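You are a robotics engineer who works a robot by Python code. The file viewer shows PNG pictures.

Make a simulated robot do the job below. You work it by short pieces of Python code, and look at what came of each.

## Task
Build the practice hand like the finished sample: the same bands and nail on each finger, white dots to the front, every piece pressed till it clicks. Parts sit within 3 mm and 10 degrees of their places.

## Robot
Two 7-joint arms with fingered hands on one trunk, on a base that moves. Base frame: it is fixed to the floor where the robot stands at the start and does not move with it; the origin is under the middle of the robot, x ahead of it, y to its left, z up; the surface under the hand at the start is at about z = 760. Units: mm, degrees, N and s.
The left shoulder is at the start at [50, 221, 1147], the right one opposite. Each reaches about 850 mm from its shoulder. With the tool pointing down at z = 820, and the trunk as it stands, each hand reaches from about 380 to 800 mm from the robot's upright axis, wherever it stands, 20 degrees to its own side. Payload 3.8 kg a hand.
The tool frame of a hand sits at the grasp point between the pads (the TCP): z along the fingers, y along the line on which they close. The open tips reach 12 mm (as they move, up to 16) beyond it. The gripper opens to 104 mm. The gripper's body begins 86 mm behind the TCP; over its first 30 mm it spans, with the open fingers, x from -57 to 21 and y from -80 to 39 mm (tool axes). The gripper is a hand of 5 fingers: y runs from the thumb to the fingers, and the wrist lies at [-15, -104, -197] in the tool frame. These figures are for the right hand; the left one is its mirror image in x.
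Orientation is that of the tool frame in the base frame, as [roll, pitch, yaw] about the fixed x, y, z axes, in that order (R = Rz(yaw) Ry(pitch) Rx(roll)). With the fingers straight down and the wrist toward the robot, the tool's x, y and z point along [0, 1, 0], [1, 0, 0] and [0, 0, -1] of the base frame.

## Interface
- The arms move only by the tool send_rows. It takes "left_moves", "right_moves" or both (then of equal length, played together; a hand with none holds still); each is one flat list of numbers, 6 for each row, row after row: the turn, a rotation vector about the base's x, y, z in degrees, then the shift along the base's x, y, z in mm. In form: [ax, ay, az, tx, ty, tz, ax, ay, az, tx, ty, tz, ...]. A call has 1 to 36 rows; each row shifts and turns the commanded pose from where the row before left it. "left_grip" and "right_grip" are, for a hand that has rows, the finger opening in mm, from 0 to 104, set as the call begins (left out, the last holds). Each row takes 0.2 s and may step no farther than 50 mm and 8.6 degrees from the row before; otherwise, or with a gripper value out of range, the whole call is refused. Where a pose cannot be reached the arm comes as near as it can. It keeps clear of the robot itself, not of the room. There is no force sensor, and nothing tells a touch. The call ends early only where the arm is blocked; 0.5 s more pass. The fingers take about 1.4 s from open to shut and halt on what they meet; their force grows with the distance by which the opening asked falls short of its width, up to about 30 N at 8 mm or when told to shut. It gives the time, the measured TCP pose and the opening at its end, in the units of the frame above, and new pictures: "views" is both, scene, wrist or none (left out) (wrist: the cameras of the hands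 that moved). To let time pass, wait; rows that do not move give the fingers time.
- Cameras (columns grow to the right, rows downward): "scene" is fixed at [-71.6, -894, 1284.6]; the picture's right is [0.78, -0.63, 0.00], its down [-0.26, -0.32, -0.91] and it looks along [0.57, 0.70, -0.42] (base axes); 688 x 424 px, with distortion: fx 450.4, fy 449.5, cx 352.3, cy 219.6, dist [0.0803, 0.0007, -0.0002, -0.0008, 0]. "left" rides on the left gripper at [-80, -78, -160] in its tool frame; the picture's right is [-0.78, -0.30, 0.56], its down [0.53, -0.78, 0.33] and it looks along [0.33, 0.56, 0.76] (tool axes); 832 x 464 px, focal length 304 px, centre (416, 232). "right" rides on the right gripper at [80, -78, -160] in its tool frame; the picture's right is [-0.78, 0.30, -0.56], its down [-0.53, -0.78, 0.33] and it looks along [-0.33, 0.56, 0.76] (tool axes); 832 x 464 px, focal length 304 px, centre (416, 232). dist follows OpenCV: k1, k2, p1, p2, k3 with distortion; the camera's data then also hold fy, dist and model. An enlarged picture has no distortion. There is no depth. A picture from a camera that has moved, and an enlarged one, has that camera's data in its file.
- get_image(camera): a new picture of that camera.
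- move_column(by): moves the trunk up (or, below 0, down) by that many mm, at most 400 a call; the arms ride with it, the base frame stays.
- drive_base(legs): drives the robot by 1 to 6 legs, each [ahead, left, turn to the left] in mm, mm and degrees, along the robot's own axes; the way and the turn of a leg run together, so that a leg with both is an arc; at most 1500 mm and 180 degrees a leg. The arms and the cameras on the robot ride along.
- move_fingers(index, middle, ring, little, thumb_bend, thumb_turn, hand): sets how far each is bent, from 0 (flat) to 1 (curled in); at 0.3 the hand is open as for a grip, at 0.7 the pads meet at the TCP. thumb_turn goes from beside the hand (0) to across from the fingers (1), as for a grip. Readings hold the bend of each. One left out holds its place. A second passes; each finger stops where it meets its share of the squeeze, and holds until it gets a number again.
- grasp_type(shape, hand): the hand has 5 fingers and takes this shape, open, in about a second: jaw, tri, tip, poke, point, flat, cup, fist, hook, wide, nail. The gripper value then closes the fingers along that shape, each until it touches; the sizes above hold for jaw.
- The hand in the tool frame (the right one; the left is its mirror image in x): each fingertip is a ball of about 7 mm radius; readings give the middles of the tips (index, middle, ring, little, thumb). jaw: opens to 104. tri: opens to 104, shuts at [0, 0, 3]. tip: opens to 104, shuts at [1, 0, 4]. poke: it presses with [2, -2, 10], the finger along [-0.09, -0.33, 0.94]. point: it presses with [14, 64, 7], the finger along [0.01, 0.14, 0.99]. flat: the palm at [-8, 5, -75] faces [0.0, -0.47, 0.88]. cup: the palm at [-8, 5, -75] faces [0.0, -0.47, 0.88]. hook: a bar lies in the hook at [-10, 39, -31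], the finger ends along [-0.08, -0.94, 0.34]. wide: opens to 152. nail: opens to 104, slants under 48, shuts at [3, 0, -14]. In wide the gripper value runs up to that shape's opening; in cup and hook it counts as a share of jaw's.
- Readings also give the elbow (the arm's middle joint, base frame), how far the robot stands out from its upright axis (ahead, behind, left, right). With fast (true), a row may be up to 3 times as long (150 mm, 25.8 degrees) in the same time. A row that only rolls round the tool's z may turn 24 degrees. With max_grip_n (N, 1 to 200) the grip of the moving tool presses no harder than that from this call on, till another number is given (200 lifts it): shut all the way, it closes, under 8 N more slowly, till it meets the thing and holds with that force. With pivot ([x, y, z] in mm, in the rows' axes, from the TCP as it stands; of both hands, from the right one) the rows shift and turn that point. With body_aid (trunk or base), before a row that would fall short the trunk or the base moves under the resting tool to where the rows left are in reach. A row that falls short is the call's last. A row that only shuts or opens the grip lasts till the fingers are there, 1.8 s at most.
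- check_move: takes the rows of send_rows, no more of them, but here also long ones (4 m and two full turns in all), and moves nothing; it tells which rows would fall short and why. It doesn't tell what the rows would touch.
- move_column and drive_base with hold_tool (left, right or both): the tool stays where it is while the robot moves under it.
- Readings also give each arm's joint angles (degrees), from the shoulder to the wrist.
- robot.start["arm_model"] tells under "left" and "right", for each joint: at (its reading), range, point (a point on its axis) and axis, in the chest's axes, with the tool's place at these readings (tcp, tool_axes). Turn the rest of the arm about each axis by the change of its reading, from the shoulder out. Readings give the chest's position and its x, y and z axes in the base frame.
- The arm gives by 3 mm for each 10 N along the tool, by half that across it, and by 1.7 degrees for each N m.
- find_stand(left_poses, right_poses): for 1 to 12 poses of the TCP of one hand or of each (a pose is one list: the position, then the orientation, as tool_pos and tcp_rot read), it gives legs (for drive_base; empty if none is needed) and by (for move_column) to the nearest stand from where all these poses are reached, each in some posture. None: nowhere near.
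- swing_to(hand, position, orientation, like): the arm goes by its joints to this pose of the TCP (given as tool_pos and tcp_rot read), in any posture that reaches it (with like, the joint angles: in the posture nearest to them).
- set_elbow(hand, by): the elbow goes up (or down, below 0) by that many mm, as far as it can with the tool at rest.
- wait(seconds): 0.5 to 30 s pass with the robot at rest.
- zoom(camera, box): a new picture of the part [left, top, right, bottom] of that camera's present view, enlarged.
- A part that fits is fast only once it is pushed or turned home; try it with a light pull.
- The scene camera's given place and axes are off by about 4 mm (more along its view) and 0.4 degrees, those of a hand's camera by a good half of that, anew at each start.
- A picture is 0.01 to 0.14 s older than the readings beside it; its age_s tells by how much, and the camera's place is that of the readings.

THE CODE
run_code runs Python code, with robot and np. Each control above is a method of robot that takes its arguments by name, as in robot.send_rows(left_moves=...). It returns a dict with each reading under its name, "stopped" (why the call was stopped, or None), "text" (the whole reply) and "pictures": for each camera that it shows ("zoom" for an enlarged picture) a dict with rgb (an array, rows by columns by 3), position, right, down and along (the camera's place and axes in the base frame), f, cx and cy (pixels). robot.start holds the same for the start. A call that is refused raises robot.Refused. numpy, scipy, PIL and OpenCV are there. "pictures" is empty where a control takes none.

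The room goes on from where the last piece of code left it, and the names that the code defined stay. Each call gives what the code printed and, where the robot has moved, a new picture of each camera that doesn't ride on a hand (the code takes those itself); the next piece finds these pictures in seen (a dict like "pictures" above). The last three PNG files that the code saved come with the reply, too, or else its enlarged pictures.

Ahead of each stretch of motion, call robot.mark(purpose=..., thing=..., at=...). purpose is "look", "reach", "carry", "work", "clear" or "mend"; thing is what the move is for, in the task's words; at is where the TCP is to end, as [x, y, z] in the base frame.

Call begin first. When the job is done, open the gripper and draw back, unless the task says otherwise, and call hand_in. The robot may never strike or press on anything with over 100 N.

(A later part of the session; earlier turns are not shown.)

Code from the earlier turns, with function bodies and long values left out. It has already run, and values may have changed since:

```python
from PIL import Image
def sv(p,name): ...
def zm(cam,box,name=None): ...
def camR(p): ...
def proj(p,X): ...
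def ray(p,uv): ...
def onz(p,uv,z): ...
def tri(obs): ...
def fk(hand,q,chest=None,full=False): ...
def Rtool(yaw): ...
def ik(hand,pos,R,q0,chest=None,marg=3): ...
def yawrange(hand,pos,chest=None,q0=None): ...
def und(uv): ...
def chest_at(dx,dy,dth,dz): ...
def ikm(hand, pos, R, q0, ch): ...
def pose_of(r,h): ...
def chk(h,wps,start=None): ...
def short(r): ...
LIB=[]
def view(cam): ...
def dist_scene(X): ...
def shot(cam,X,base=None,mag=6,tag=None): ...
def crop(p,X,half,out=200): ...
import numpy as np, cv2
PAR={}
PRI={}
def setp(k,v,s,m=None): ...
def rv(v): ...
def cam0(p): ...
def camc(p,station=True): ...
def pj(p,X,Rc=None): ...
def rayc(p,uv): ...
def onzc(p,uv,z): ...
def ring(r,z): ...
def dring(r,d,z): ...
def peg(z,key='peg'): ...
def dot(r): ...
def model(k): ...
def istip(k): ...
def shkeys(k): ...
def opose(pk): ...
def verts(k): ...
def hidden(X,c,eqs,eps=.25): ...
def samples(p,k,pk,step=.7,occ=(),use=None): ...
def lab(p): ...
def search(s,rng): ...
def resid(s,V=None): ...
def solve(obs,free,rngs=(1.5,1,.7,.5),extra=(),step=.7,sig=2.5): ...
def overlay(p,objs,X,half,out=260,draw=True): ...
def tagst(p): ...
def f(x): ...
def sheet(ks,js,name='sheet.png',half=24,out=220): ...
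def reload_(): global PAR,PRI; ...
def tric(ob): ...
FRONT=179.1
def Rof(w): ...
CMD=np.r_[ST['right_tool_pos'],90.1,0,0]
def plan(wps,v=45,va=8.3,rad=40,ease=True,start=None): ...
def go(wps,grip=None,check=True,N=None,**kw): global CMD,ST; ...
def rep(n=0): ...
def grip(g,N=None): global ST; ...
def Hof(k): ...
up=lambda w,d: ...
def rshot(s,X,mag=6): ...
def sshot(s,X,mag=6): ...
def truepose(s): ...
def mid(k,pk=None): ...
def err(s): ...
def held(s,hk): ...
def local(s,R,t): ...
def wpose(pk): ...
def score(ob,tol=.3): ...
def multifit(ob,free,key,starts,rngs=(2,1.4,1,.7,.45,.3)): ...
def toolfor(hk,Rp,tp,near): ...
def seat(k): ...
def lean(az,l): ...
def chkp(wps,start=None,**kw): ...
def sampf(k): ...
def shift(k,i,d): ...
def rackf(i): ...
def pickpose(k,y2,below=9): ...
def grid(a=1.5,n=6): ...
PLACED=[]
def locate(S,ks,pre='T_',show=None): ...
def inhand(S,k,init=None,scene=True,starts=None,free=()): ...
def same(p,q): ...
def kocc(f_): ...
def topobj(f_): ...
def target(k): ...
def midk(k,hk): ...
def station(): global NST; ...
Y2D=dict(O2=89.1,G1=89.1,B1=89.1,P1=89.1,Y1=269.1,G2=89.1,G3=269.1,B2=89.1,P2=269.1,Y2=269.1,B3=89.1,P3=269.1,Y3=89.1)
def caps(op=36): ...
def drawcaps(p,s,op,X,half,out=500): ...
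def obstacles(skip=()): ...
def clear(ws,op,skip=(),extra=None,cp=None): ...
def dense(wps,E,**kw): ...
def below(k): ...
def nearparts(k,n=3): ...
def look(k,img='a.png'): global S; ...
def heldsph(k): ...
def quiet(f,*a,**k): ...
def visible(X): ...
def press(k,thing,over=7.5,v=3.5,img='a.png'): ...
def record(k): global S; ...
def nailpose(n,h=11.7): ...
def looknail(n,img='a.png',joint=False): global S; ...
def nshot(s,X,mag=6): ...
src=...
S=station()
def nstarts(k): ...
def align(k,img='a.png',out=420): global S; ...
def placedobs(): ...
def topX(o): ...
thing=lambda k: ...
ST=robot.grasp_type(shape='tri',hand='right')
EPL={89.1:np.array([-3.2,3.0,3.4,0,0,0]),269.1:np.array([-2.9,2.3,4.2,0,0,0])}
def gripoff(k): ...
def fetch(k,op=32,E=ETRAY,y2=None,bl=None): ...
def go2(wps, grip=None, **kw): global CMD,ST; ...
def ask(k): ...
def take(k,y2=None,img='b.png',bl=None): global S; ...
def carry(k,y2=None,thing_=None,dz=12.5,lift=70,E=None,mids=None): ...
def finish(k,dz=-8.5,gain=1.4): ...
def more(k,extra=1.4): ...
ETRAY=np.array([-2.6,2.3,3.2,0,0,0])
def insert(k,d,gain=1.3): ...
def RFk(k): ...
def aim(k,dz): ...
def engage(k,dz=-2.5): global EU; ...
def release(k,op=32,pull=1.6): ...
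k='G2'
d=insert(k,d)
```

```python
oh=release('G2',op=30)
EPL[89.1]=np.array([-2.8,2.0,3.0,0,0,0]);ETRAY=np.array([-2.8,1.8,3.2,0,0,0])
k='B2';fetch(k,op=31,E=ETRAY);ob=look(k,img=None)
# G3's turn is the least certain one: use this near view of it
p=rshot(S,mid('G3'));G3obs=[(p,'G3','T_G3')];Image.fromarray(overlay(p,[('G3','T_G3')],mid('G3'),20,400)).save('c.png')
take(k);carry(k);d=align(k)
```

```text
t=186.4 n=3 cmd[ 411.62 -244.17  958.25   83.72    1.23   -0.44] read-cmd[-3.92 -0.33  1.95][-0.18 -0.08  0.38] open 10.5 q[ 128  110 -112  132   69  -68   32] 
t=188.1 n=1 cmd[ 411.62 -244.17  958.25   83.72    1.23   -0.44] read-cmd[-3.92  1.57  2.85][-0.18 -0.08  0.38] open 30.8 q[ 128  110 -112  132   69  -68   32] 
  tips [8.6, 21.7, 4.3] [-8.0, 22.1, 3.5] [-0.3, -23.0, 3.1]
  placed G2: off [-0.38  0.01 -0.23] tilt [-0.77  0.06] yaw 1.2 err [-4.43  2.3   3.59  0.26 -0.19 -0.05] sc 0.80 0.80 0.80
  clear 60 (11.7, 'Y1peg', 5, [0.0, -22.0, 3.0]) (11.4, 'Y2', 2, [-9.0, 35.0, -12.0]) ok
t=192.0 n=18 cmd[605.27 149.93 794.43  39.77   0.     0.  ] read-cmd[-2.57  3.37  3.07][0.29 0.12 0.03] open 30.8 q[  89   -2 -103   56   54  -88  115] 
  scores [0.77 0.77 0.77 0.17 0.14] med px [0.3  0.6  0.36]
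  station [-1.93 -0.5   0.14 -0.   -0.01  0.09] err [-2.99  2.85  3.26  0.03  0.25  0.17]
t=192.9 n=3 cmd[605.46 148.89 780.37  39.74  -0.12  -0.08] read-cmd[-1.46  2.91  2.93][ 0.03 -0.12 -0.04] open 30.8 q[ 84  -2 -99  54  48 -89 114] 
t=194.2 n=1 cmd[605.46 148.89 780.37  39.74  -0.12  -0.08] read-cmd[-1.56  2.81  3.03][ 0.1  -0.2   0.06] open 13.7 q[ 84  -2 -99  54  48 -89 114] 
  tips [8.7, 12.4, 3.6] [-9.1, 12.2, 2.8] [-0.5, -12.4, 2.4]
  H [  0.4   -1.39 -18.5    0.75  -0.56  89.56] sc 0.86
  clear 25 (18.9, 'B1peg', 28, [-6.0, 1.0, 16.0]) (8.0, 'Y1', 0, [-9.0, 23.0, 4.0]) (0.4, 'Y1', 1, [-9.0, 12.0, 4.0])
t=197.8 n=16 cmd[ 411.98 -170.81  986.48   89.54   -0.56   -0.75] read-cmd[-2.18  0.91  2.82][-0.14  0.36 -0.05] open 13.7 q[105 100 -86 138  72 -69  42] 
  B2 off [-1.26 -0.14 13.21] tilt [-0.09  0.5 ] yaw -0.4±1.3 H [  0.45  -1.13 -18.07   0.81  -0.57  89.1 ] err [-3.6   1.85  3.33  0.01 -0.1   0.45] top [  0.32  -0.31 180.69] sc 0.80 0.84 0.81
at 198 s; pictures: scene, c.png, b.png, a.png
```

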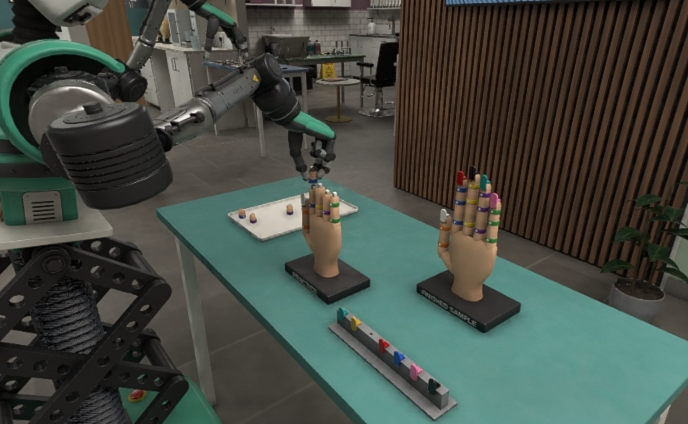

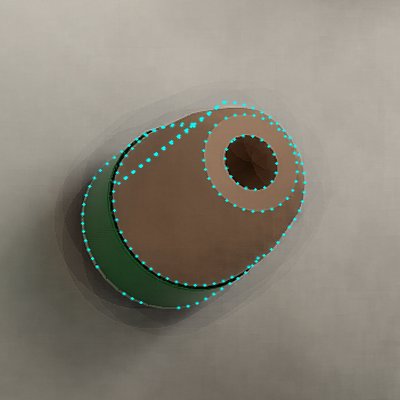

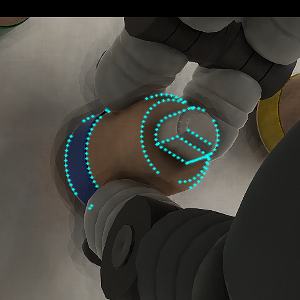

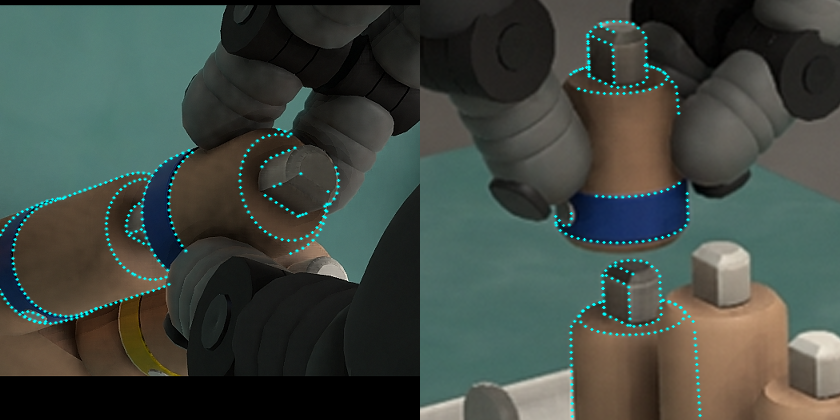

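```python
d=insert(k,d)
X=mid('G3');c=[]
for p in LIB:
    if p['cam']!='right' or not p.get('st') or p['st'] not in PAR: continue
    Rc,cc=camc(p)
    if (X-cc)@Rc[2]<50: continue
    uv=pj(p,X)
    if 40<uv[0]<790 and 40<uv[1]<424: c.append((p['st'],round(np.degrees(np.arctan2(*(cc-X)[[1,0]]))),round(np.linalg.norm((cc-X)[:2])),p))
c=list({x[0]:x for x in c}.values());print([x[:3] for x in c])
c=[x for x in c if x[2]<200][:8]
Image.fromarray(np.hstack([overlay(x[3],[],X,16,230) for x in c])).save('c.png')
```

```text
t=198.7 n=3 cmd[ 413.08 -170.74  983.06   90.78   -0.46   -1.27] read-cmd[-2.08  1.64  2.64][ 0.07  0.16 -0.17] open 13.7 q[104 100 -86 139  72 -67  41] 
  B2 off [-0.14 -0.03  9.89] tilt [ 0.19 -0.13] yaw 0.5±1.1 H [  0.46  -1.13 -18.17   0.89  -0.69  88.98] err [-3.84  1.72  3.49 -0.16 -0.03  0.23] top [  0.41  -0.38 180.68] sc 0.82 0.81 0.74
t=200.2 n=6 cmd[ 413.27 -170.65  970.67   91.07   -0.64   -1.13] read-cmd[-1.07  1.65  8.93][ 0.17 -0.27  0.04] open 14.0 q[103 101 -87 138  70 -66  41] 
  B2 off [-0.11  0.16  4.18] tilt [0.05 0.02] yaw 0.7±1.1 H [  0.44  -0.72 -17.05   1.39  -0.59  88.63] err [-2.88  1.98  8.99  0.07  0.13 -0.25] top [  0.2    0.78 180.89] sc 0.85 0.85 0.75
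  gripoff (array([-0.11,  0.15]), np.float64(4.175907771438233))
t=201.3 n=5 cmd[ 413.41 -170.85  962.67   91.07   -0.64   -1.13] read-cmd[-3.21  1.75 12.23][ 0.08 -0.58 -0.16] open 14.8 q[102 101 -88 139  69 -65  42] 
  B2 off [-0.23  0.32 -0.31] tilt [-0.3   0.27] yaw 0.4±2.2 H [  0.16  -0.69 -16.5    1.89  -0.34  88.54] err [-3.44  2.75 11.9  -0.08  0.05 -0.5 ] top [  0.04   0.49 181.03] sc 0.85 0.84 0.79
[('st_R0', -150, 350), ('st_R1', -175, 303), ('st1', 140, 213), ('st2', 139, 209), ('st4', -164, 525), ('st5', -164, 527), ('st6', -164, 527), ('st8', -158, 404), ('st40', 173, 114), ('st41', 171, 112), ('st48', 20, 17), ('st49', 27, 16), ('st76', 106, 107), ('st77', 106, 106)]
at 201 s; pictures: scene, a.png, c.png
```

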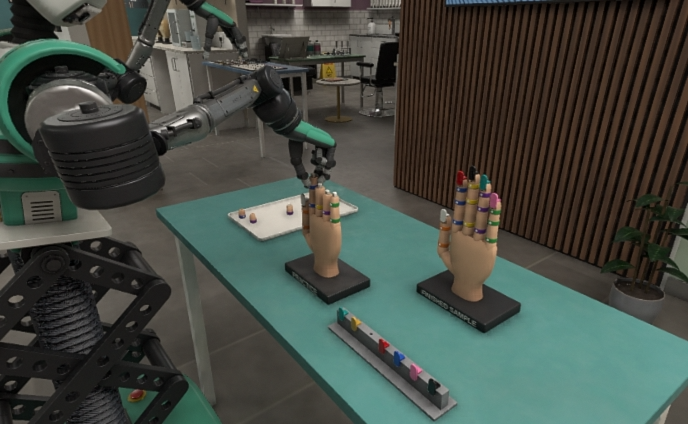

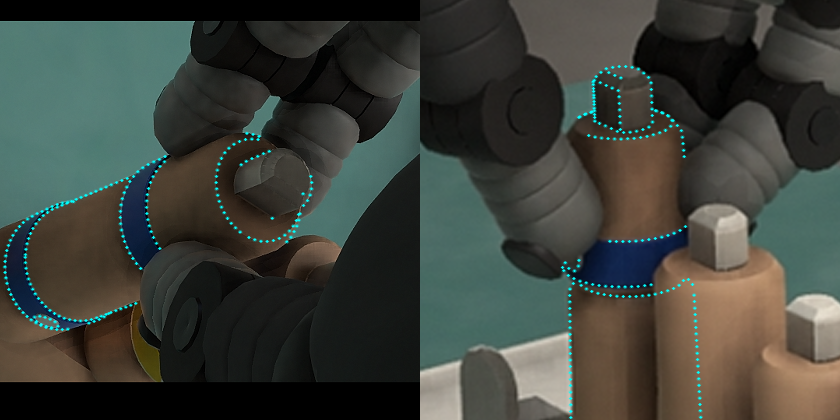

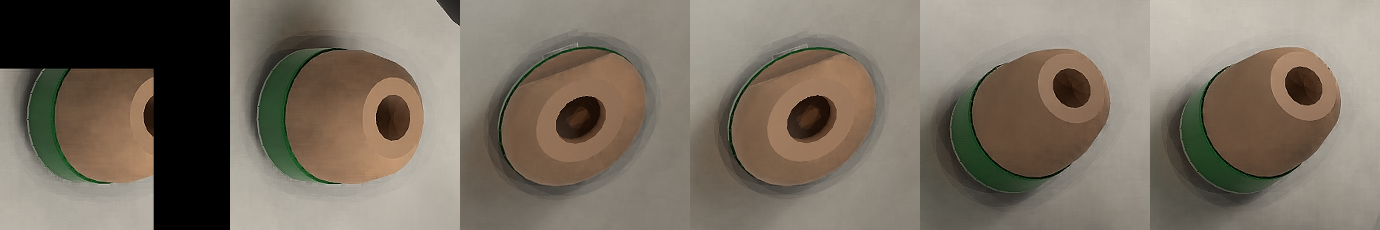

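```python
og=[(x[3],'G3','T_G3') for x in c if x[0] in('st48','st49','st77')]
setp('T_G3',PAR['T_G3'],[1,1,.05,1e-4,1e-4,40])
SS,sd=multifit(og,['T_G3'],'T_G3',[np.array([0,0,0,0,0,y]) for y in range(-40,30,8)],rngs=(1,.7,.5,.3));print(PAR['T_G3'],sd)
Image.fromarray(np.hstack([overlay(o[0],[o[1:]],mid('G3'),16,330) for o in og])).save('c.png')
oh=release('B2',op=30)
```

```text
scores [0.76 0.76 0.76 0.75 0.68 0.66 0.66 0.66 0.66] med px [0.69 0.75 0.51]
[644.01 161.16 764.13   0.     0.   -13.13] {'T_G3': array([0.01, 0.01, 0.04, 0.  , 0.  , 0.47])}
t=202.3 n=3 cmd[ 413.68 -170.13  973.38   91.07   -0.64   -1.13] read-cmd[-2.28  2.23  2.42][0.16 0.13 0.04] open 14.3 q[102 101 -87 139  70 -66  41] 
t=203.8 n=1 cmd[ 413.68 -170.13  973.38   91.07   -0.64   -1.13] read-cmd[-1.78  2.33  2.92][0.27 0.03 0.04] open 30.9 q[102 100 -87 138  70 -66  41] 
  tips [8.4, 21.1, 4.1] [-9.3, 22.1, 4.6] [0.3, -23.0, 2.3]
  placed B2: off [-0.09  0.16 -0.22] tilt [-0.08  0.34] yaw 0.4 err [-2.99  1.83  3.28  0.03  0.16  0.1 ] sc 0.86 0.80 0.76
at 204 s; pictures: scene, c.png
```

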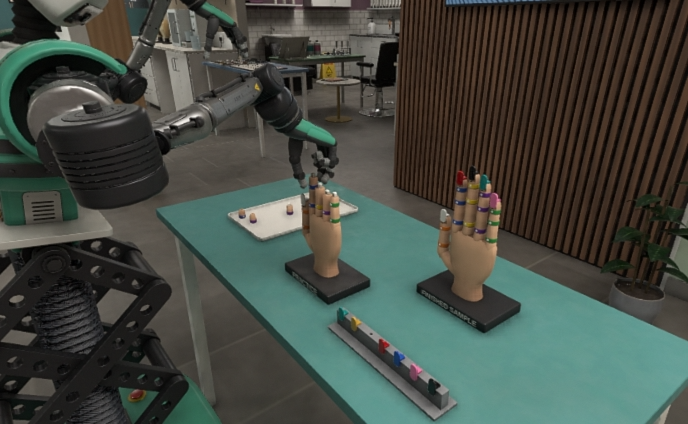

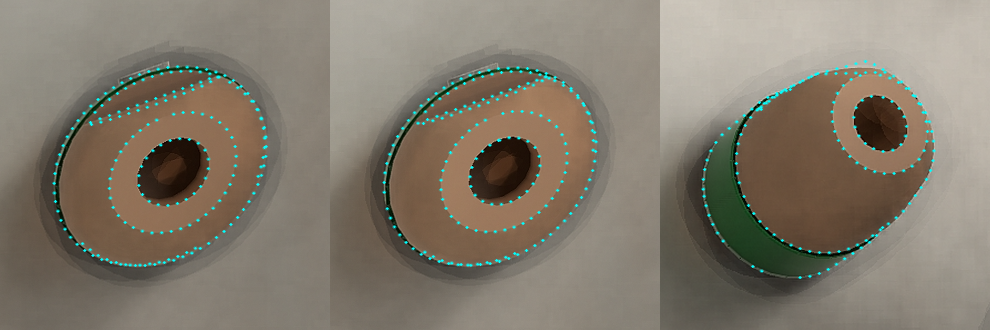

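```python
def below(k): return 12.5 if istip(k) else 9
k='G3';fetch(k,op=28,E=ETRAY);ob=look(k,img=None);take(k)
```

```text
clear 60 (17.3, 'B2peg', 0, [0.0, -21.0, 3.0]) (12.8, 'Y3', 2, [-9.0, 34.0, -12.0]) ok
t=207.7 n=17 cmd[645.84 159.58 792.9   76.87   0.     0.  ] read-cmd[-1.34  0.62  2.8 ][-0.17  0.14  0.03] open 27.5 q[ 87   7 -99  62  46 -66  82] 
  scores [0.78 0.78 0.78 0.26 0.17] med px [0.5]
  station [ 0.21  0.65 -0.97 -0.02 -0.03  0.09] err [-2.84  0.19  2.97 -0.06 -0.17  0.17]
t=208.8 n=4 cmd[645.87 161.2  775.63  76.93   0.08  -0.08] read-cmd[-1.47  2.4   4.07][-0.26  0.23 -0.03] open 27.5 q[ 85   6 -99  59  45 -65  82] 
t=210.1 n=1 cmd[645.87 161.2  775.63  76.93   0.08  -0.08] read-cmd[-2.07  1.2   4.97][-0.26  0.23 -0.03] open 10.4 q[ 85   6 -99  59  45 -65  83] 
  tips [9.5, 10.2, 3.9] [-8.4, 10.5, 4.4] [0.9, -13.1, 2.5]
  H [ -0.98  -0.49 -15.26   2.25  -0.09 -90.31] sc 0.78
at 210 s; pictures: scene, b.png
```

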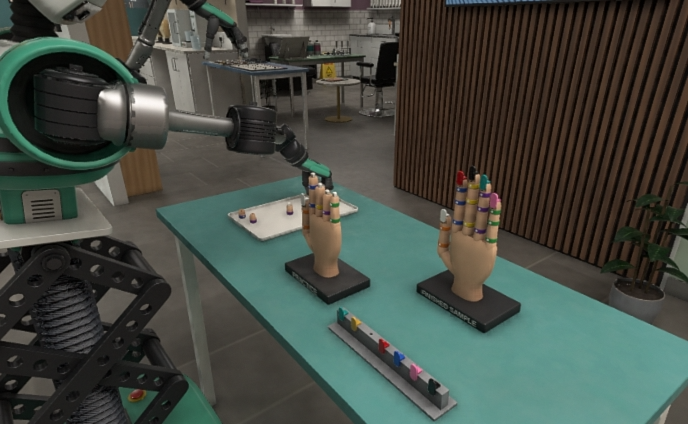

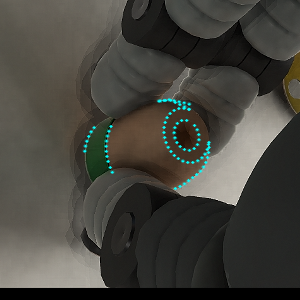

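```python
def carry(k,y2=None,thing_=None,dz=12.5,lift=70,E=None):
    y2=y2 or Y2D[k]
    Wt=toolfor('H_'+k,RFk(k),target(k)+[0,0,dz],y2);E=EPL[89.1 if y2<180 else 269.1] if E is None else E;to=topobj(k[1] if k[0]=='n' else k[0])[0]
    robot.mark(purpose='carry',thing=thing_ or thing(k),at=list(map(float,up(Wt,-dz)[:3])))
    sk=[to]+[j for j in PLACED if j[0]==to[0]]
    c2=clear([up(Wt,-dz-3)],30 if k[0]!='n' else 16,skip=sk);c3=clear([Wt,up(Wt,-dz-3)],10,skip=sk);ok=False
    for over,dx in ((22,0),(22,60),(22,-60),(32,0),(32,60),(32,-60),(45,0),(45,70),(45,-70),(60,0),(75,0)):
        a=up(CMD,lift);b=up(Wt,over)-E;m=[]
        if dx: m=a+(b-a)*.8;m[0]=b[0]+dx;m[2]=b[2]+3;m=[m]
        wps=[a]+m+[b,up(Wt,9)-E,Wt-E];D=dense(wps,E,rad=35,va=8)
        far=D[np.linalg.norm(D[:,:2]-Wt[:2],axis=1)>6]
        c=clear(far[np.linalg.norm(far[:,:2]-D[0,:2],axis=1)>6],12,extra=heldsph(k))
        if c[0]>8:
            r=short(chkp(wps+[up(Wt,-dz-10)-E]))
            if r=='ok': ok=True;break
            print('  ',over,dx,r)
    print('  clear',over,dx,c,c2,c3)
    if not ok or c2[0]<0 or c3[0]<-1.5: raise Exception('tight')
    go2(wps,rad=35,va=8)
carry(k);d=align(k)
```

```text
clear 22 60 (23.7, 'G2peg', 72, [3.0, 4.0, 12.0]) (12.9, 'P1', 0, [-9.0, 22.0, 4.0]) (7.5, 'P1', 1, [-9.0, 12.0, 4.0])
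t=216.8 n=31 cmd[ 412.53 -245.26  987.87  270.      0.09    2.25] read-cmd[-1.93  1.26  4.43][ 0.21 -0.05 -0.  ] open 10.0 q[ 139   55 -141   85  126 -115 -162] 
  G3 off [-1.24  0.33 12.47] tilt [0.46 2.26] yaw -1.1±2.8 H [ -2.25  -0.43 -15.13  -0.05   0.19 -91.89] err [-3.07  0.45  4.05 -0.09  0.18 -0.04] top [ -0.85  -0.08 180.28] sc 0.78 0.89 0.72
at 217 s; pictures: scene, a.png
```

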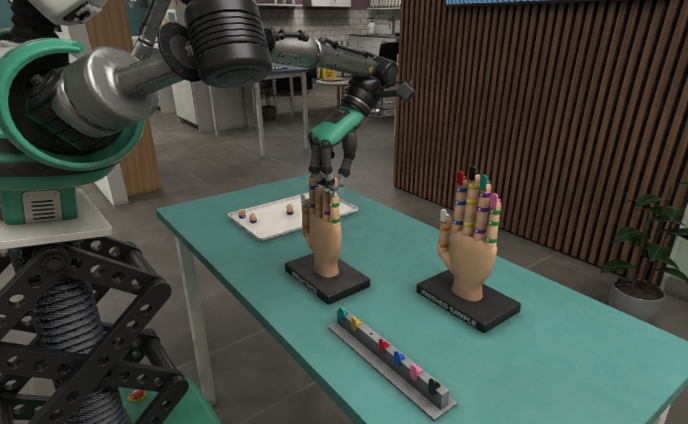

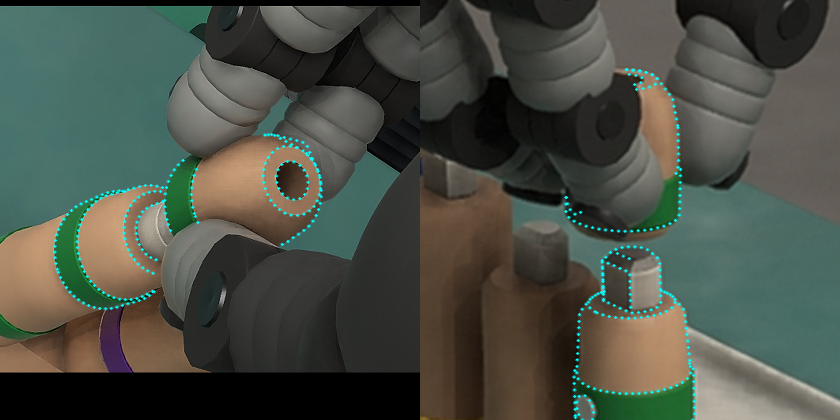

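```python
o=S['obs'][-2:];hk=o[0][2];X=mid(k,hk)
print(ST['right_fingertips'])
ims=[]
for dy in (-12,0,12):
    PAR['H_G3'][5]+=dy;ims.append(overlay(o[0][0],[(k,hk)],X+[0,0,4],13,420));PAR['H_G3'][5]-=dy
r2=[overlay(o[0][0],[],X+[0,0,4],13,420),overlay(o[1][0],[],X,16,420),overlay(o[1][0],[(k,hk)],X,16,420)]
Image.fromarray(np.vstack([np.hstack(ims),np.hstack(r2)])).save('a.png')
```

```text
[[8.4, 8.6, 2.8], [-9.0, 10.8, 2.7], [-25.1, -5.0, -65.4], [-36.6, -5.2, -68.6], [-0.7, -12.8, 3.3]]
at 217 s; pictures: a.png
```

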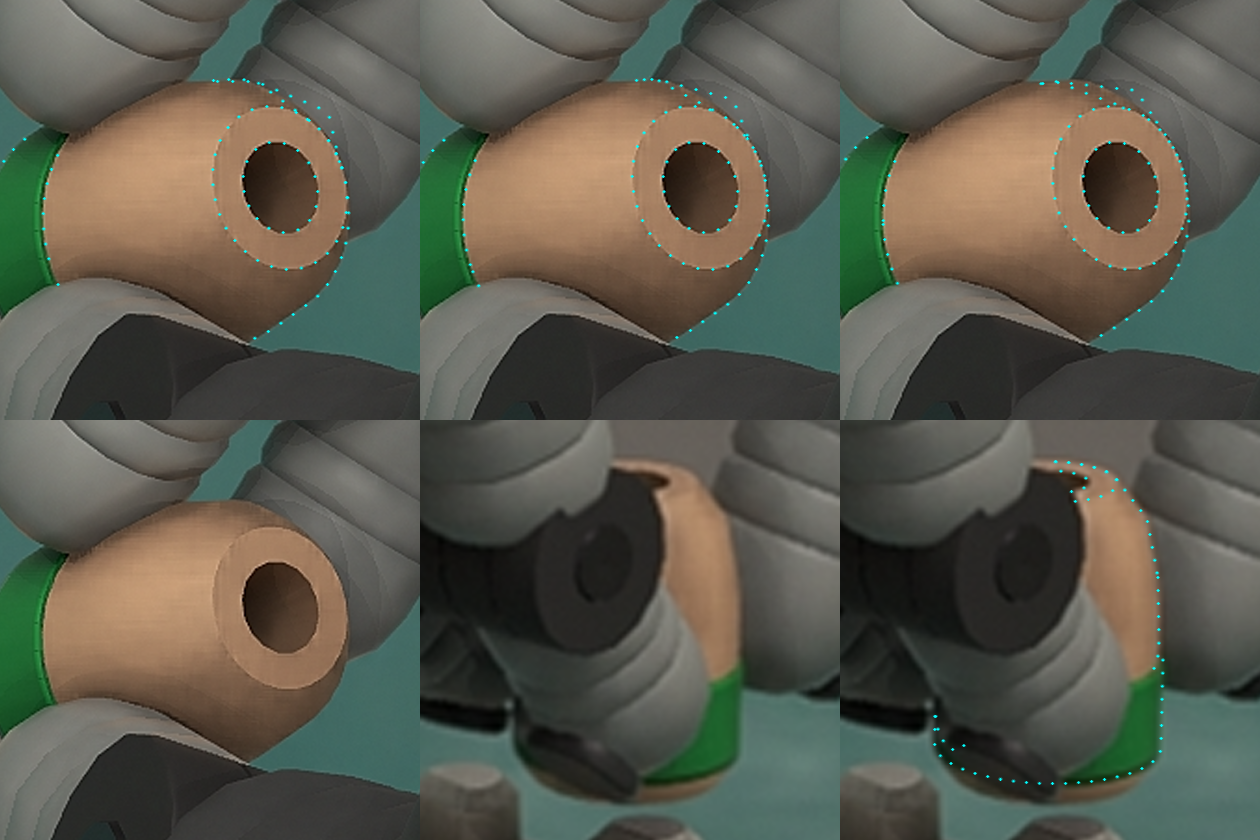

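```python
src=src.replace("cut=np.vstack([cut,cut[:1]])","cut[:,0]=np.minimum(dc,np.r_[rs[1:],rs[1:][::-1]]);cut=np.vstack([cut,cut[:1]])");reload_()
YFIX={'G3':-89.}
_setp=setp
def setp(k_,v,s,m=None):
    _setp(k_,v,s,m)
    if k_[:2]=='H_' and k_[2:] in YFIX: PAR[k_][5]=PRI[k_][0][5]=YFIX[k_[2:]];PRI[k_][1][5]=.3
PAR['H_G3'][5]=-89
d[5]=2
d=insert(k,d)
```

```text
t=217.7 n=2 cmd[ 413.13 -245.47  985.25  268.78   -0.38   -0.01] read-cmd[-3.13  1.57  3.45][ 0.07 -0.09  0.32] open 7.5 q[ 139   58 -138   87  124 -114 -159] 
  G3 off [0.18 0.43 8.91] tilt [-2.07 -1.06] yaw 0.9±0.3 H [ -1.77   0.38 -15.27   1.01  -1.75 -89.  ] err [-3.65  1.4   3.29  0.22  0.07 -0.07] top [ -0.79  -0.02 180.28] sc 0.93 0.88 0.70
t=219.4 n=6 cmd[ 413.22 -246.46  973.77  268.46    1.7     1.04] read-cmd[-0.92  1.56  6.73][-0.08 -0.09  0.15] open 9.4 q[ 137   58 -138   85  124 -114 -160] 
  G3 off [-0.07 -0.04  5.82] tilt [2.14 8.45] yaw 0.6±0.3 H [ -2.07  -0.41 -11.5   -7.55   0.3  -89.02] err [-3.1   1.37  7.8   0.13 -0.03 -0.1 ] top [ -1.21  -0.3  180.32] sc 0.92 0.83 0.78
  gripoff (array([ 1.18, -0.36]), np.float64(5.823444111704248))
  G3 off [-0.13 -0.08  5.89] tilt [2.16 8.72] yaw 0.6±0.3 H [ -2.    -0.43 -11.32  -7.82   0.33 -89.02] err [-3.15  1.44  7.67  0.13 -0.04 -0.11] top [ -1.27  -0.38 180.34] sc 0.92 0.83 0.79
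Traceback (most recent call last):
  File "code97", line 10, in <module>
    d=insert(k,d)
  File "code86", line 7, in insert
    if d[2]>6.3 or np.hypot(*d[:2])>.9 or np.hypot(*d[3:5])>7: align(k);raise Exception('not entered')
                                                                        ^^^^^^^^^^^^^^^^^^^^^^^^^^^^^^
Exception: not entered
at 219 s; pictures: scene, a.png
```

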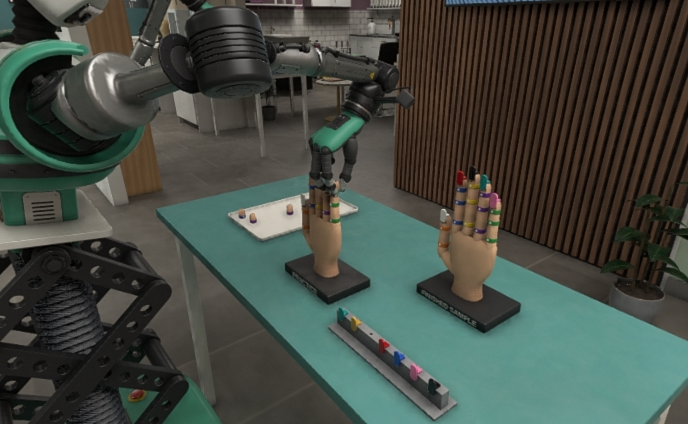

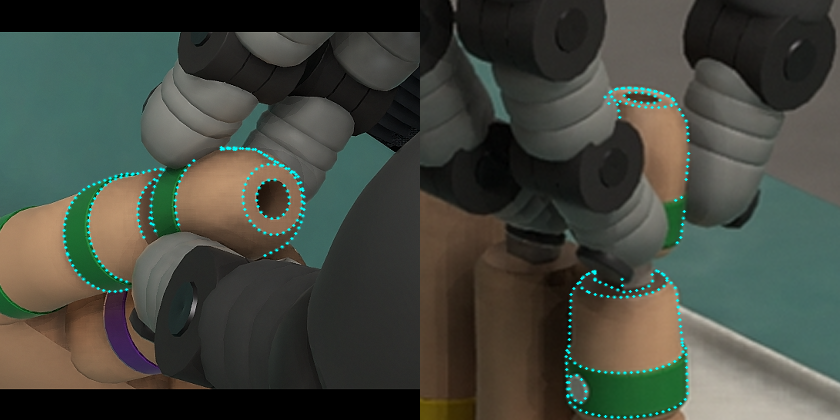

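```python
g,z=gripoff(k);print(g,z)
go([CMD+np.r_[-g*1.2,1.0,0,0,0]],grip=3.5,N=13,v=1.2,check=False);print(np.array(ST['right_fingertips'])[[0,1,4]].tolist());d=align(k,out=480)
```

```text
[ 1.14 -0.39] 5.894226196318073
t=220.5 n=4 cmd[ 411.85 -245.98  974.77  268.46    1.7     1.04] read-cmd[-1.65  1.68  6.63][-0.08 -0.09  0.05] open 8.9 q[ 137   58 -137   86  124 -114 -160] 
[[8.8, 7.4, 2.9], [-8.8, 9.5, 3.9], [-0.1, -13.8, 2.7]]
  G3 off [-0.36 -0.07  5.89] tilt [0.66 8.94] yaw 0.6±0.3 H [ -1.86  -1.04 -11.05  -7.95  -1.16 -89.02] err [-2.13  1.37  6.41  0.16 -0.06 -0.04] top [ -1.77  -1.65 180.33] sc 0.87 0.81 0.65
at 221 s; pictures: scene, a.png
```

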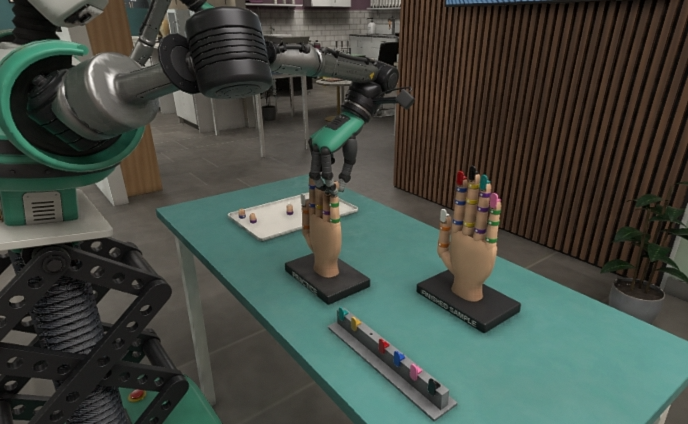

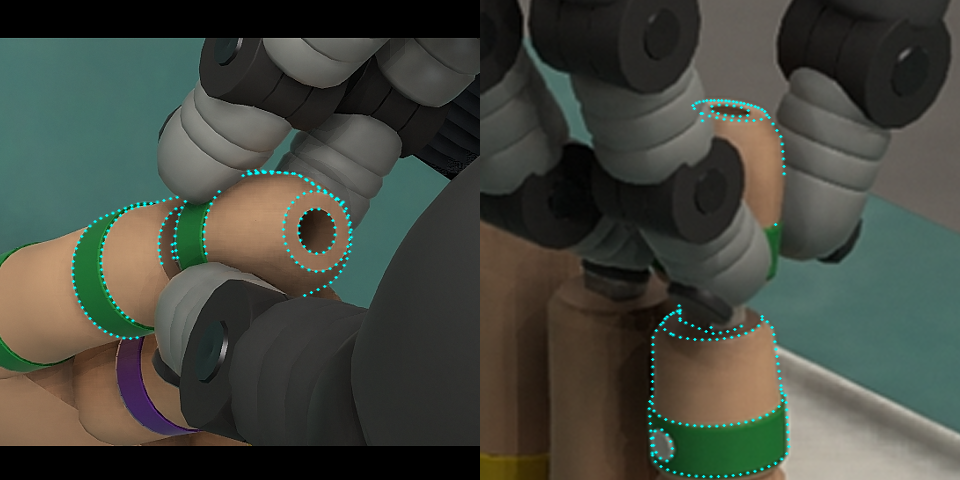

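```python
robot.mark(purpose='mend',thing=thing(k),at=list(map(float,CMD[:3]+[-2,1,12])))
go([CMD+[.3,0,2.6,0,0,0]],v=3,check=False)
grip(28)
w0=wpose(held(S,'H_G3'))
S=station();allo=placedobs();X=target(k)+[0,0,16]
ob=[(rshot(S,topX(o)),*o) for o in [('G2','P_G2'),('G1','P_G1')]]
p=rshot(S,X);q=sshot(S,X)
Image.fromarray(np.hstack([overlay(p,[],X,24,520),overlay(q,[],X,24,520)])).save('a.png')
```

```text
t=221.3 n=3 cmd[ 412.15 -245.98  977.37  268.46    1.7     1.04] read-cmd[-1.85  0.58  3.63][-0.08  0.01  0.15] open 8.3 q[ 137   58 -137   86  124 -115 -160] 
t=222.9 n=1 cmd[ 412.15 -245.98  977.37  268.46    1.7     1.04] read-cmd[-2.15  0.78  3.93][-0.08  0.01  0.15] open 27.3 q[ 137   58 -137   86  124 -115 -160] 
  tips [9.1, 20.2, 4.4] [-8.7, 21.0, 4.1] [-0.6, -21.6, 2.2]
at 223 s; pictures: scene, a.png
```

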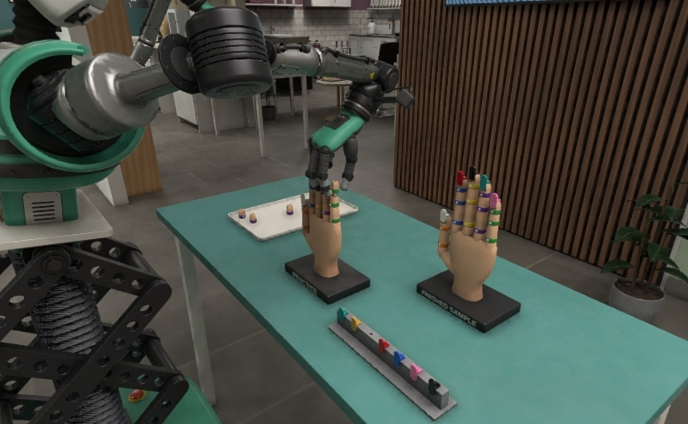

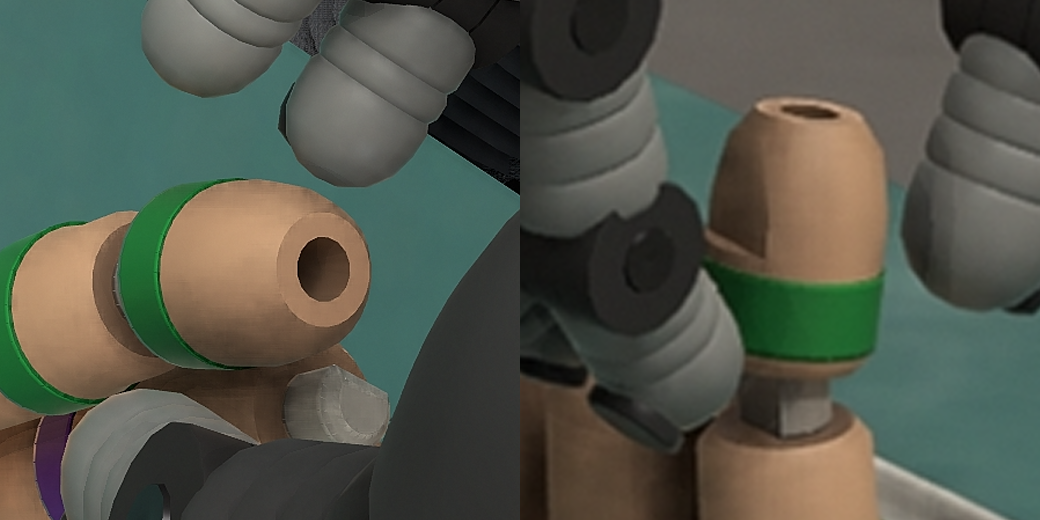

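```python
YFIX={}
setp('P_G3',w0,[2,2,2,10,10,20])
ob+=[(q,'G2','P_G2',dict(occ=[('G3','P_G3')]))]
oh=[(p,'G3','P_G3'),(q,'G3','P_G3')]
quiet(multifit,ob,[S['key']],S['key'],grid())
SS,sd=multifit(oh,['P_G3'],'P_G3',[np.array([0,0,z,0,0,y]) for y in (-16,-8,0,8,16) for z in (0,1)])
setp('P_G2',PAR['P_G2'],[.3,.3,.2,2,2,2])
SS,sd=solve(ob+oh,[S['key'],'P_G3','P_G2'],rngs=(.7,.5,.35,.3),step=.5)
print(PAR['P_G3'],sd['P_G3'],PAR['P_G3'][:3]-target('G3'),PAR['P_G2'],err(S))
Image.fromarray(np.hstack([overlay(o[0],[o[1:],('G2','P_G2',dict(occ=[o[1:]]))],X-[0,0,4],24,560) for o in oh])).save('a.png')
```

```text
scores [0.82 0.81 0.81 0.81 0.81 0.81 0.81 0.81 0.81 0.81] med px [0.35 0.29]
[ 408.57 -242.73  970.58   -0.91    9.82  172.36] [0.08 0.1  0.09 0.27 0.21 1.29] [-0.06 -0.09  6.22] [ 409.32 -243.06  943.2    -1.16   -1.85  180.47] [-2.87  1.43  4.69  0.1  -0.07  0.06]
at 223 s; pictures: a.png
```

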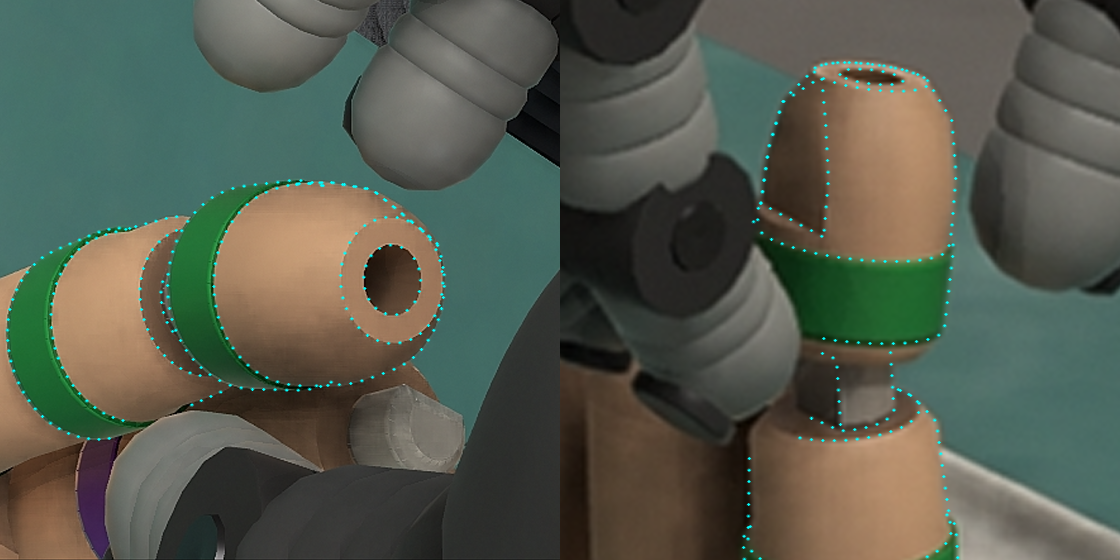

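```python
R_,t_=opose('P_G3');Gp=t_+R_@[0,0,13.3];yw=PAR['P_G3'][5]+90
W=np.r_[Gp+[0,0,3.3]-Rtool(yw)@[-.5,.6,0],yw,0,3.];E=err(S)*[1,1,1,1,0,0];print(W,clear([W],28,skip=['G2','G1']),clear([W],8,skip=['G2','G1']))
go([W-E],v=4)
grip(4,N=12)
setp('H_G3',local(S,R_,t_),[3,3,3,6,6,6]);S=station();PAR['H_G3'][:]=local(S,R_,t_);YFIX={'G3':PAR['H_G3'][5]}
d=align('G3',out=480)
```

```text
[ 411.37 -243.09  986.99  262.36    0.      3.  ] (15.4, 'P1peg', 0, [-9.0, 21.0, 4.0]) (10.8, 'P1peg', 0, [-9.0, 11.0, 4.0])
t=224.0 n=3 cmd[ 414.24 -244.52  982.29  262.26    0.      3.  ] read-cmd[-3.24 -0.28  3.51][ 0.33  0.18 -0.07] open 27.3 q[ 134   56 -137   82  128 -115 -155] 
t=225.5 n=1 cmd[ 414.24 -244.52  982.29  262.26    0.      3.  ] read-cmd[-2.34  0.82  4.31][ 0.19 -0.1   0.13] open 10.3 q[ 135   56 -137   82  128 -115 -155] 
  tips [8.9, 11.8, 3.8] [-7.9, 11.9, 3.1] [0.7, -11.8, 2.5]
  G3 off [-0.08 -0.05  6.87] tilt [-2.8   1.79] yaw -6.7±0.3 H [ -1.34  -1.71 -15.92   1.57  -2.84 -89.97] err [-3.32  0.13  4.78  0.04  0.22 -0.03] top [ -1.03  -1.7  180.57] sc 0.87 0.90 0.71
at 225 s; pictures: scene, a.png
```

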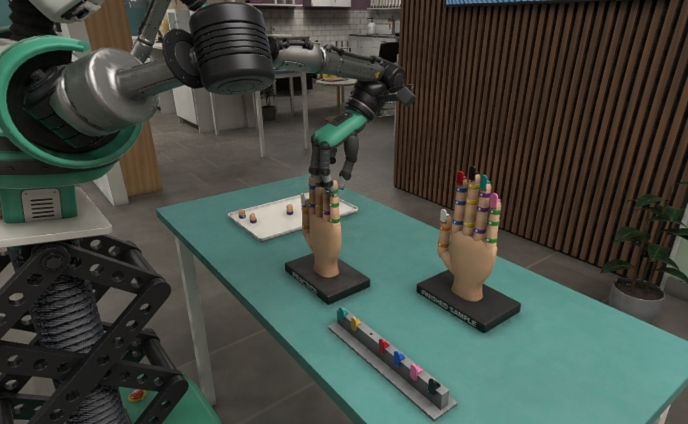

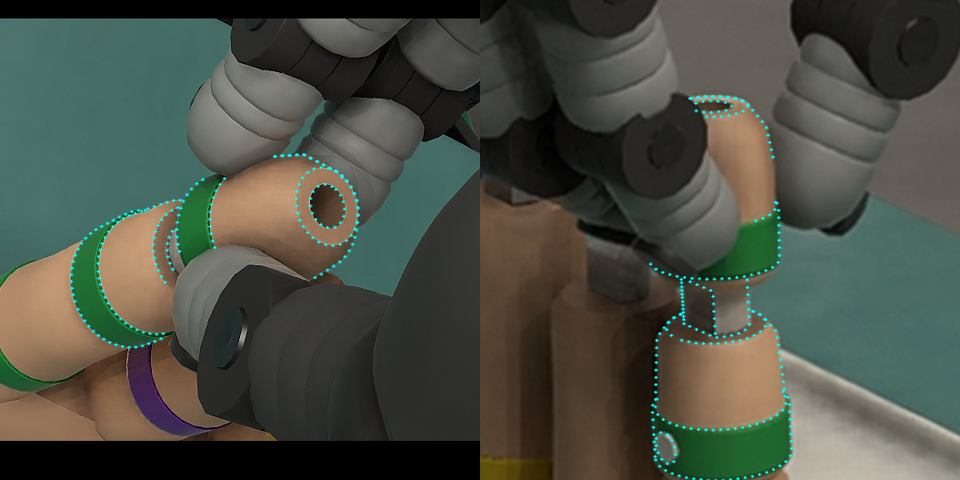

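```python
EU=err(S);robot.mark(purpose='work',thing=thing(k),at=list(map(float,(aim(k,0)+EU)[:3])))
W0=toolfor('H_G3',rv([0,0,181]),target(k),CMD[3])-EU;print(W0)
go([up(W0,7)],v=3,va=4);go([up(W0,-2.5)+[.4,-.2,0,0,0,0]],v=3.5);d=align(k,out=480);print(gripoff(k))
```

```text
[ 414.16 -244.94  975.39  270.94    2.59    1.65]
t=227.0 n=5 cmd[ 414.16 -244.94  982.39  270.94    2.59    1.65] read-cmd[-1.56  0.04  3.31][ 0.08 -0.   -0.2 ] open 10.3 q[ 138   57 -139   85  125 -115 -164] 
t=228.3 n=5 cmd[ 414.56 -245.14  972.89  270.94    2.59    1.65] read-cmd[-1.46  1.04  9.41][ 0.08 -0.    0.  ] open 10.2 q[ 135   57 -136   84  124 -115 -163] 
  G3 off [0.64 0.82 4.23] tilt [-5.3  2.4] yaw 1.9±0.3 H [ -1.67  -2.27 -14.18  -0.99  -7.99 -89.98] err [-2.31  1.06  9.9  -0.12  0.1  -0.1 ] top [ -1.29  -1.13 180.56] sc 0.57 0.89 0.78
(array([1.11, 1.85]), np.float64(4.2270998636344075))
at 228 s; pictures: scene, a.png
```

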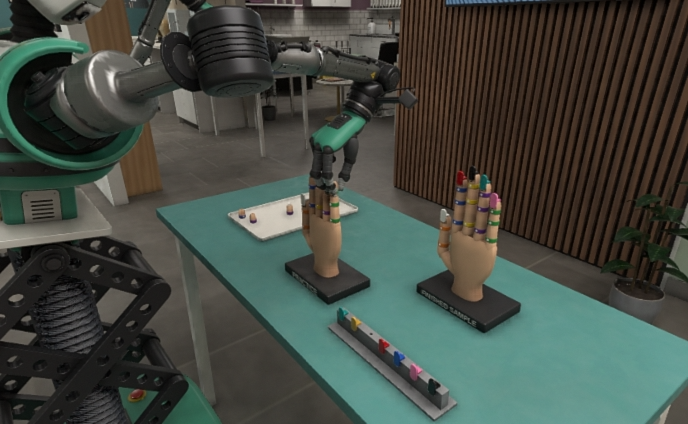

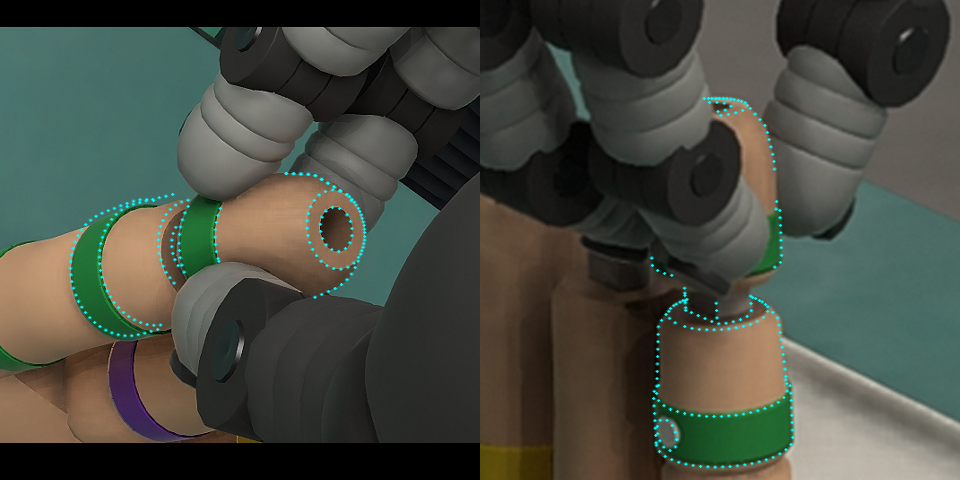

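```python
def chain(f_):
    js=[j for j in PLACED if j[0]==f_];exs=[]
    for i,j in enumerate(js):
        setp('P_'+j,PAR['P_'+j],[1.5,1.5,.15,1.5,1.5,1])
        def fn(i=i,j=j):
            if i==0: b=PAR['T_k'+f_][:3]
            else: R,t=opose('P_'+js[i-1]);b=t+R@[0,0,Hof(js[i-1])]
            return (PAR['P_'+j][:2]-b[:2])/.12
        exs.append((fn,['P_'+j]+(['P_'+js[i-1]] if i else [])))
    return js,exs
def align(k,img='a.png',out=400):
    global S
    S=station();nl=k[0]=='n';f_=k[1] if nl else k[0];hk=held(S,'H_'+k);sh_=nshot if nl else rshot
    setp('H_'+k,PAR['H_'+k],[2,2,1.5,6,6,12] if nl else [2,2,1.5,5,5,5]);allo=placedobs();to=topobj(f_)
    cand=[o for o in allo if visible(topX(o))];cand.sort(key=lambda o:np.linalg.norm(topX(o)-target(k)))
    occ=lambda o:[a for a in allo if a!=o and np.linalg.norm(topX(a)-topX(o))<60]+[(k,hk)]
    ob=[(sh_(S,topX(o)),*o,dict(occ=occ(o))) for o in cand[:5]]
    X=midk(k,hk);nb=[a for a in allo if np.linalg.norm(topX(a)-X)<65]
    oh=[(sh_(S,X,5.5),k,hk,dict(occ=nb)),(sshot(S,X),k,hk,dict(occ=nb))]
    quiet(multifit,ob,[S['key']],S['key'],grid())
    js,exs=chain(f_);q=sshot(S,target(k)-[0,0,25]);os2=[(q,j,'P_'+j,dict(occ=occ((j,'P_'+j)))) for j in js]
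    if js: solve(ob+os2,[S['key']]+['P_'+j for j in js],rngs=(1.3,1,.7,.5),extra=exs,step=.9)
    if nl: st=nstarts(k)
    else:
        h=np.radians(1)*(Hof(k)-below(k))
        st=grid(1.2)+[np.array([-b*h,a*h,0,a,b,0.]) for a,b in ((4,0),(-4,0),(0,4),(0,-4))]+[np.array([0,0,z,0,0,0.]) for z in (-1.5,2,4)]
    quiet(multifit,oh,['H_'+k],'H_'+k,st,**(dict(rngs=(1.4,1,.7,.5,.3)) if nl else {}))
    SS,sd=solve(ob+oh+os2,[S['key'],'H_'+k]+['P_'+j for j in js],rngs=(.7,.5,.35,.3),extra=exs,step=.6)
    w=wpose(hk);d=w[:3]-target(k)
    print(f"  {k} off {d} tilt {w[3:5]} yaw {w[5]-FRONT:.1f}±{sd['H_'+k][5]:.1f} H {PAR['H_'+k]} err {err(S)} top-nom {target(k)[:2]-PAR['T_k'+f_][:2]} topyaw {PAR[to[1]][5]-FRONT:.1f} sc {score(ob):.2f} {score(oh[:1]):.2f} {score(oh[1:]):.2f}")
    if img: Image.fromarray(np.hstack([overlay(o[0],[o[1:],(*to,dict(occ=[(k,hk)]))],(X+target(k))/2+[-3*nl,0,3-4*nl],24 if nl else 30,out) for o in oh])).save(img)
    S['obs']=ob+oh;return np.r_[d,w[3:5],w[5]-FRONT]
def gripoff(k):
    hk=held(S,'H_'+k);R,t=opose(hk);h=-PAR['H_'+k][2]-3;f_=k[1] if k[0]=='n' else k[0]
    return (t+R@[0,0,h])[:2]-PAR['T_k'+f_][:2],t[2]-target(k)[2]
d=align(k,img='b.png');print(gripoff(k))
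d=finish(k,dz=-10.5,gain=1.2)
```

```text
G3 off [-0.11  0.    4.31] tilt [-5.28  2.53] yaw 1.9±0.3 H [ -1.63  -2.26 -14.09  -1.12  -7.97 -89.98] err [-2.36  1.17  9.79 -0.12  0.1  -0.1 ] top-nom [-0.22  1.65] topyaw 1.4 sc 0.74 0.89 0.77
(array([0.16, 2.68]), np.float64(4.313970217547762))
t=229.9 n=6 cmd[ 414.37 -248.35  964.89  270.94    2.59    1.65] read-cmd[-2.67  2.75 12.31][ 0.19 -0.2  -0.01] open 9.6 q[ 136   58 -136   85  123 -115 -163] 
  G3 off [-0.   -0.28 -0.41] tilt [-1.95  0.4 ] yaw 1.8±0.3 H [ -2.13  -1.94 -13.49   1.01  -4.82 -89.98] err [-2.79  2.15 12.3  -0.07  0.26 -0.16] top-nom [-0.61  0.22] topyaw 1.5 sc 0.93 0.86 0.77
at 230 s; pictures: scene, b.png, a.png
```

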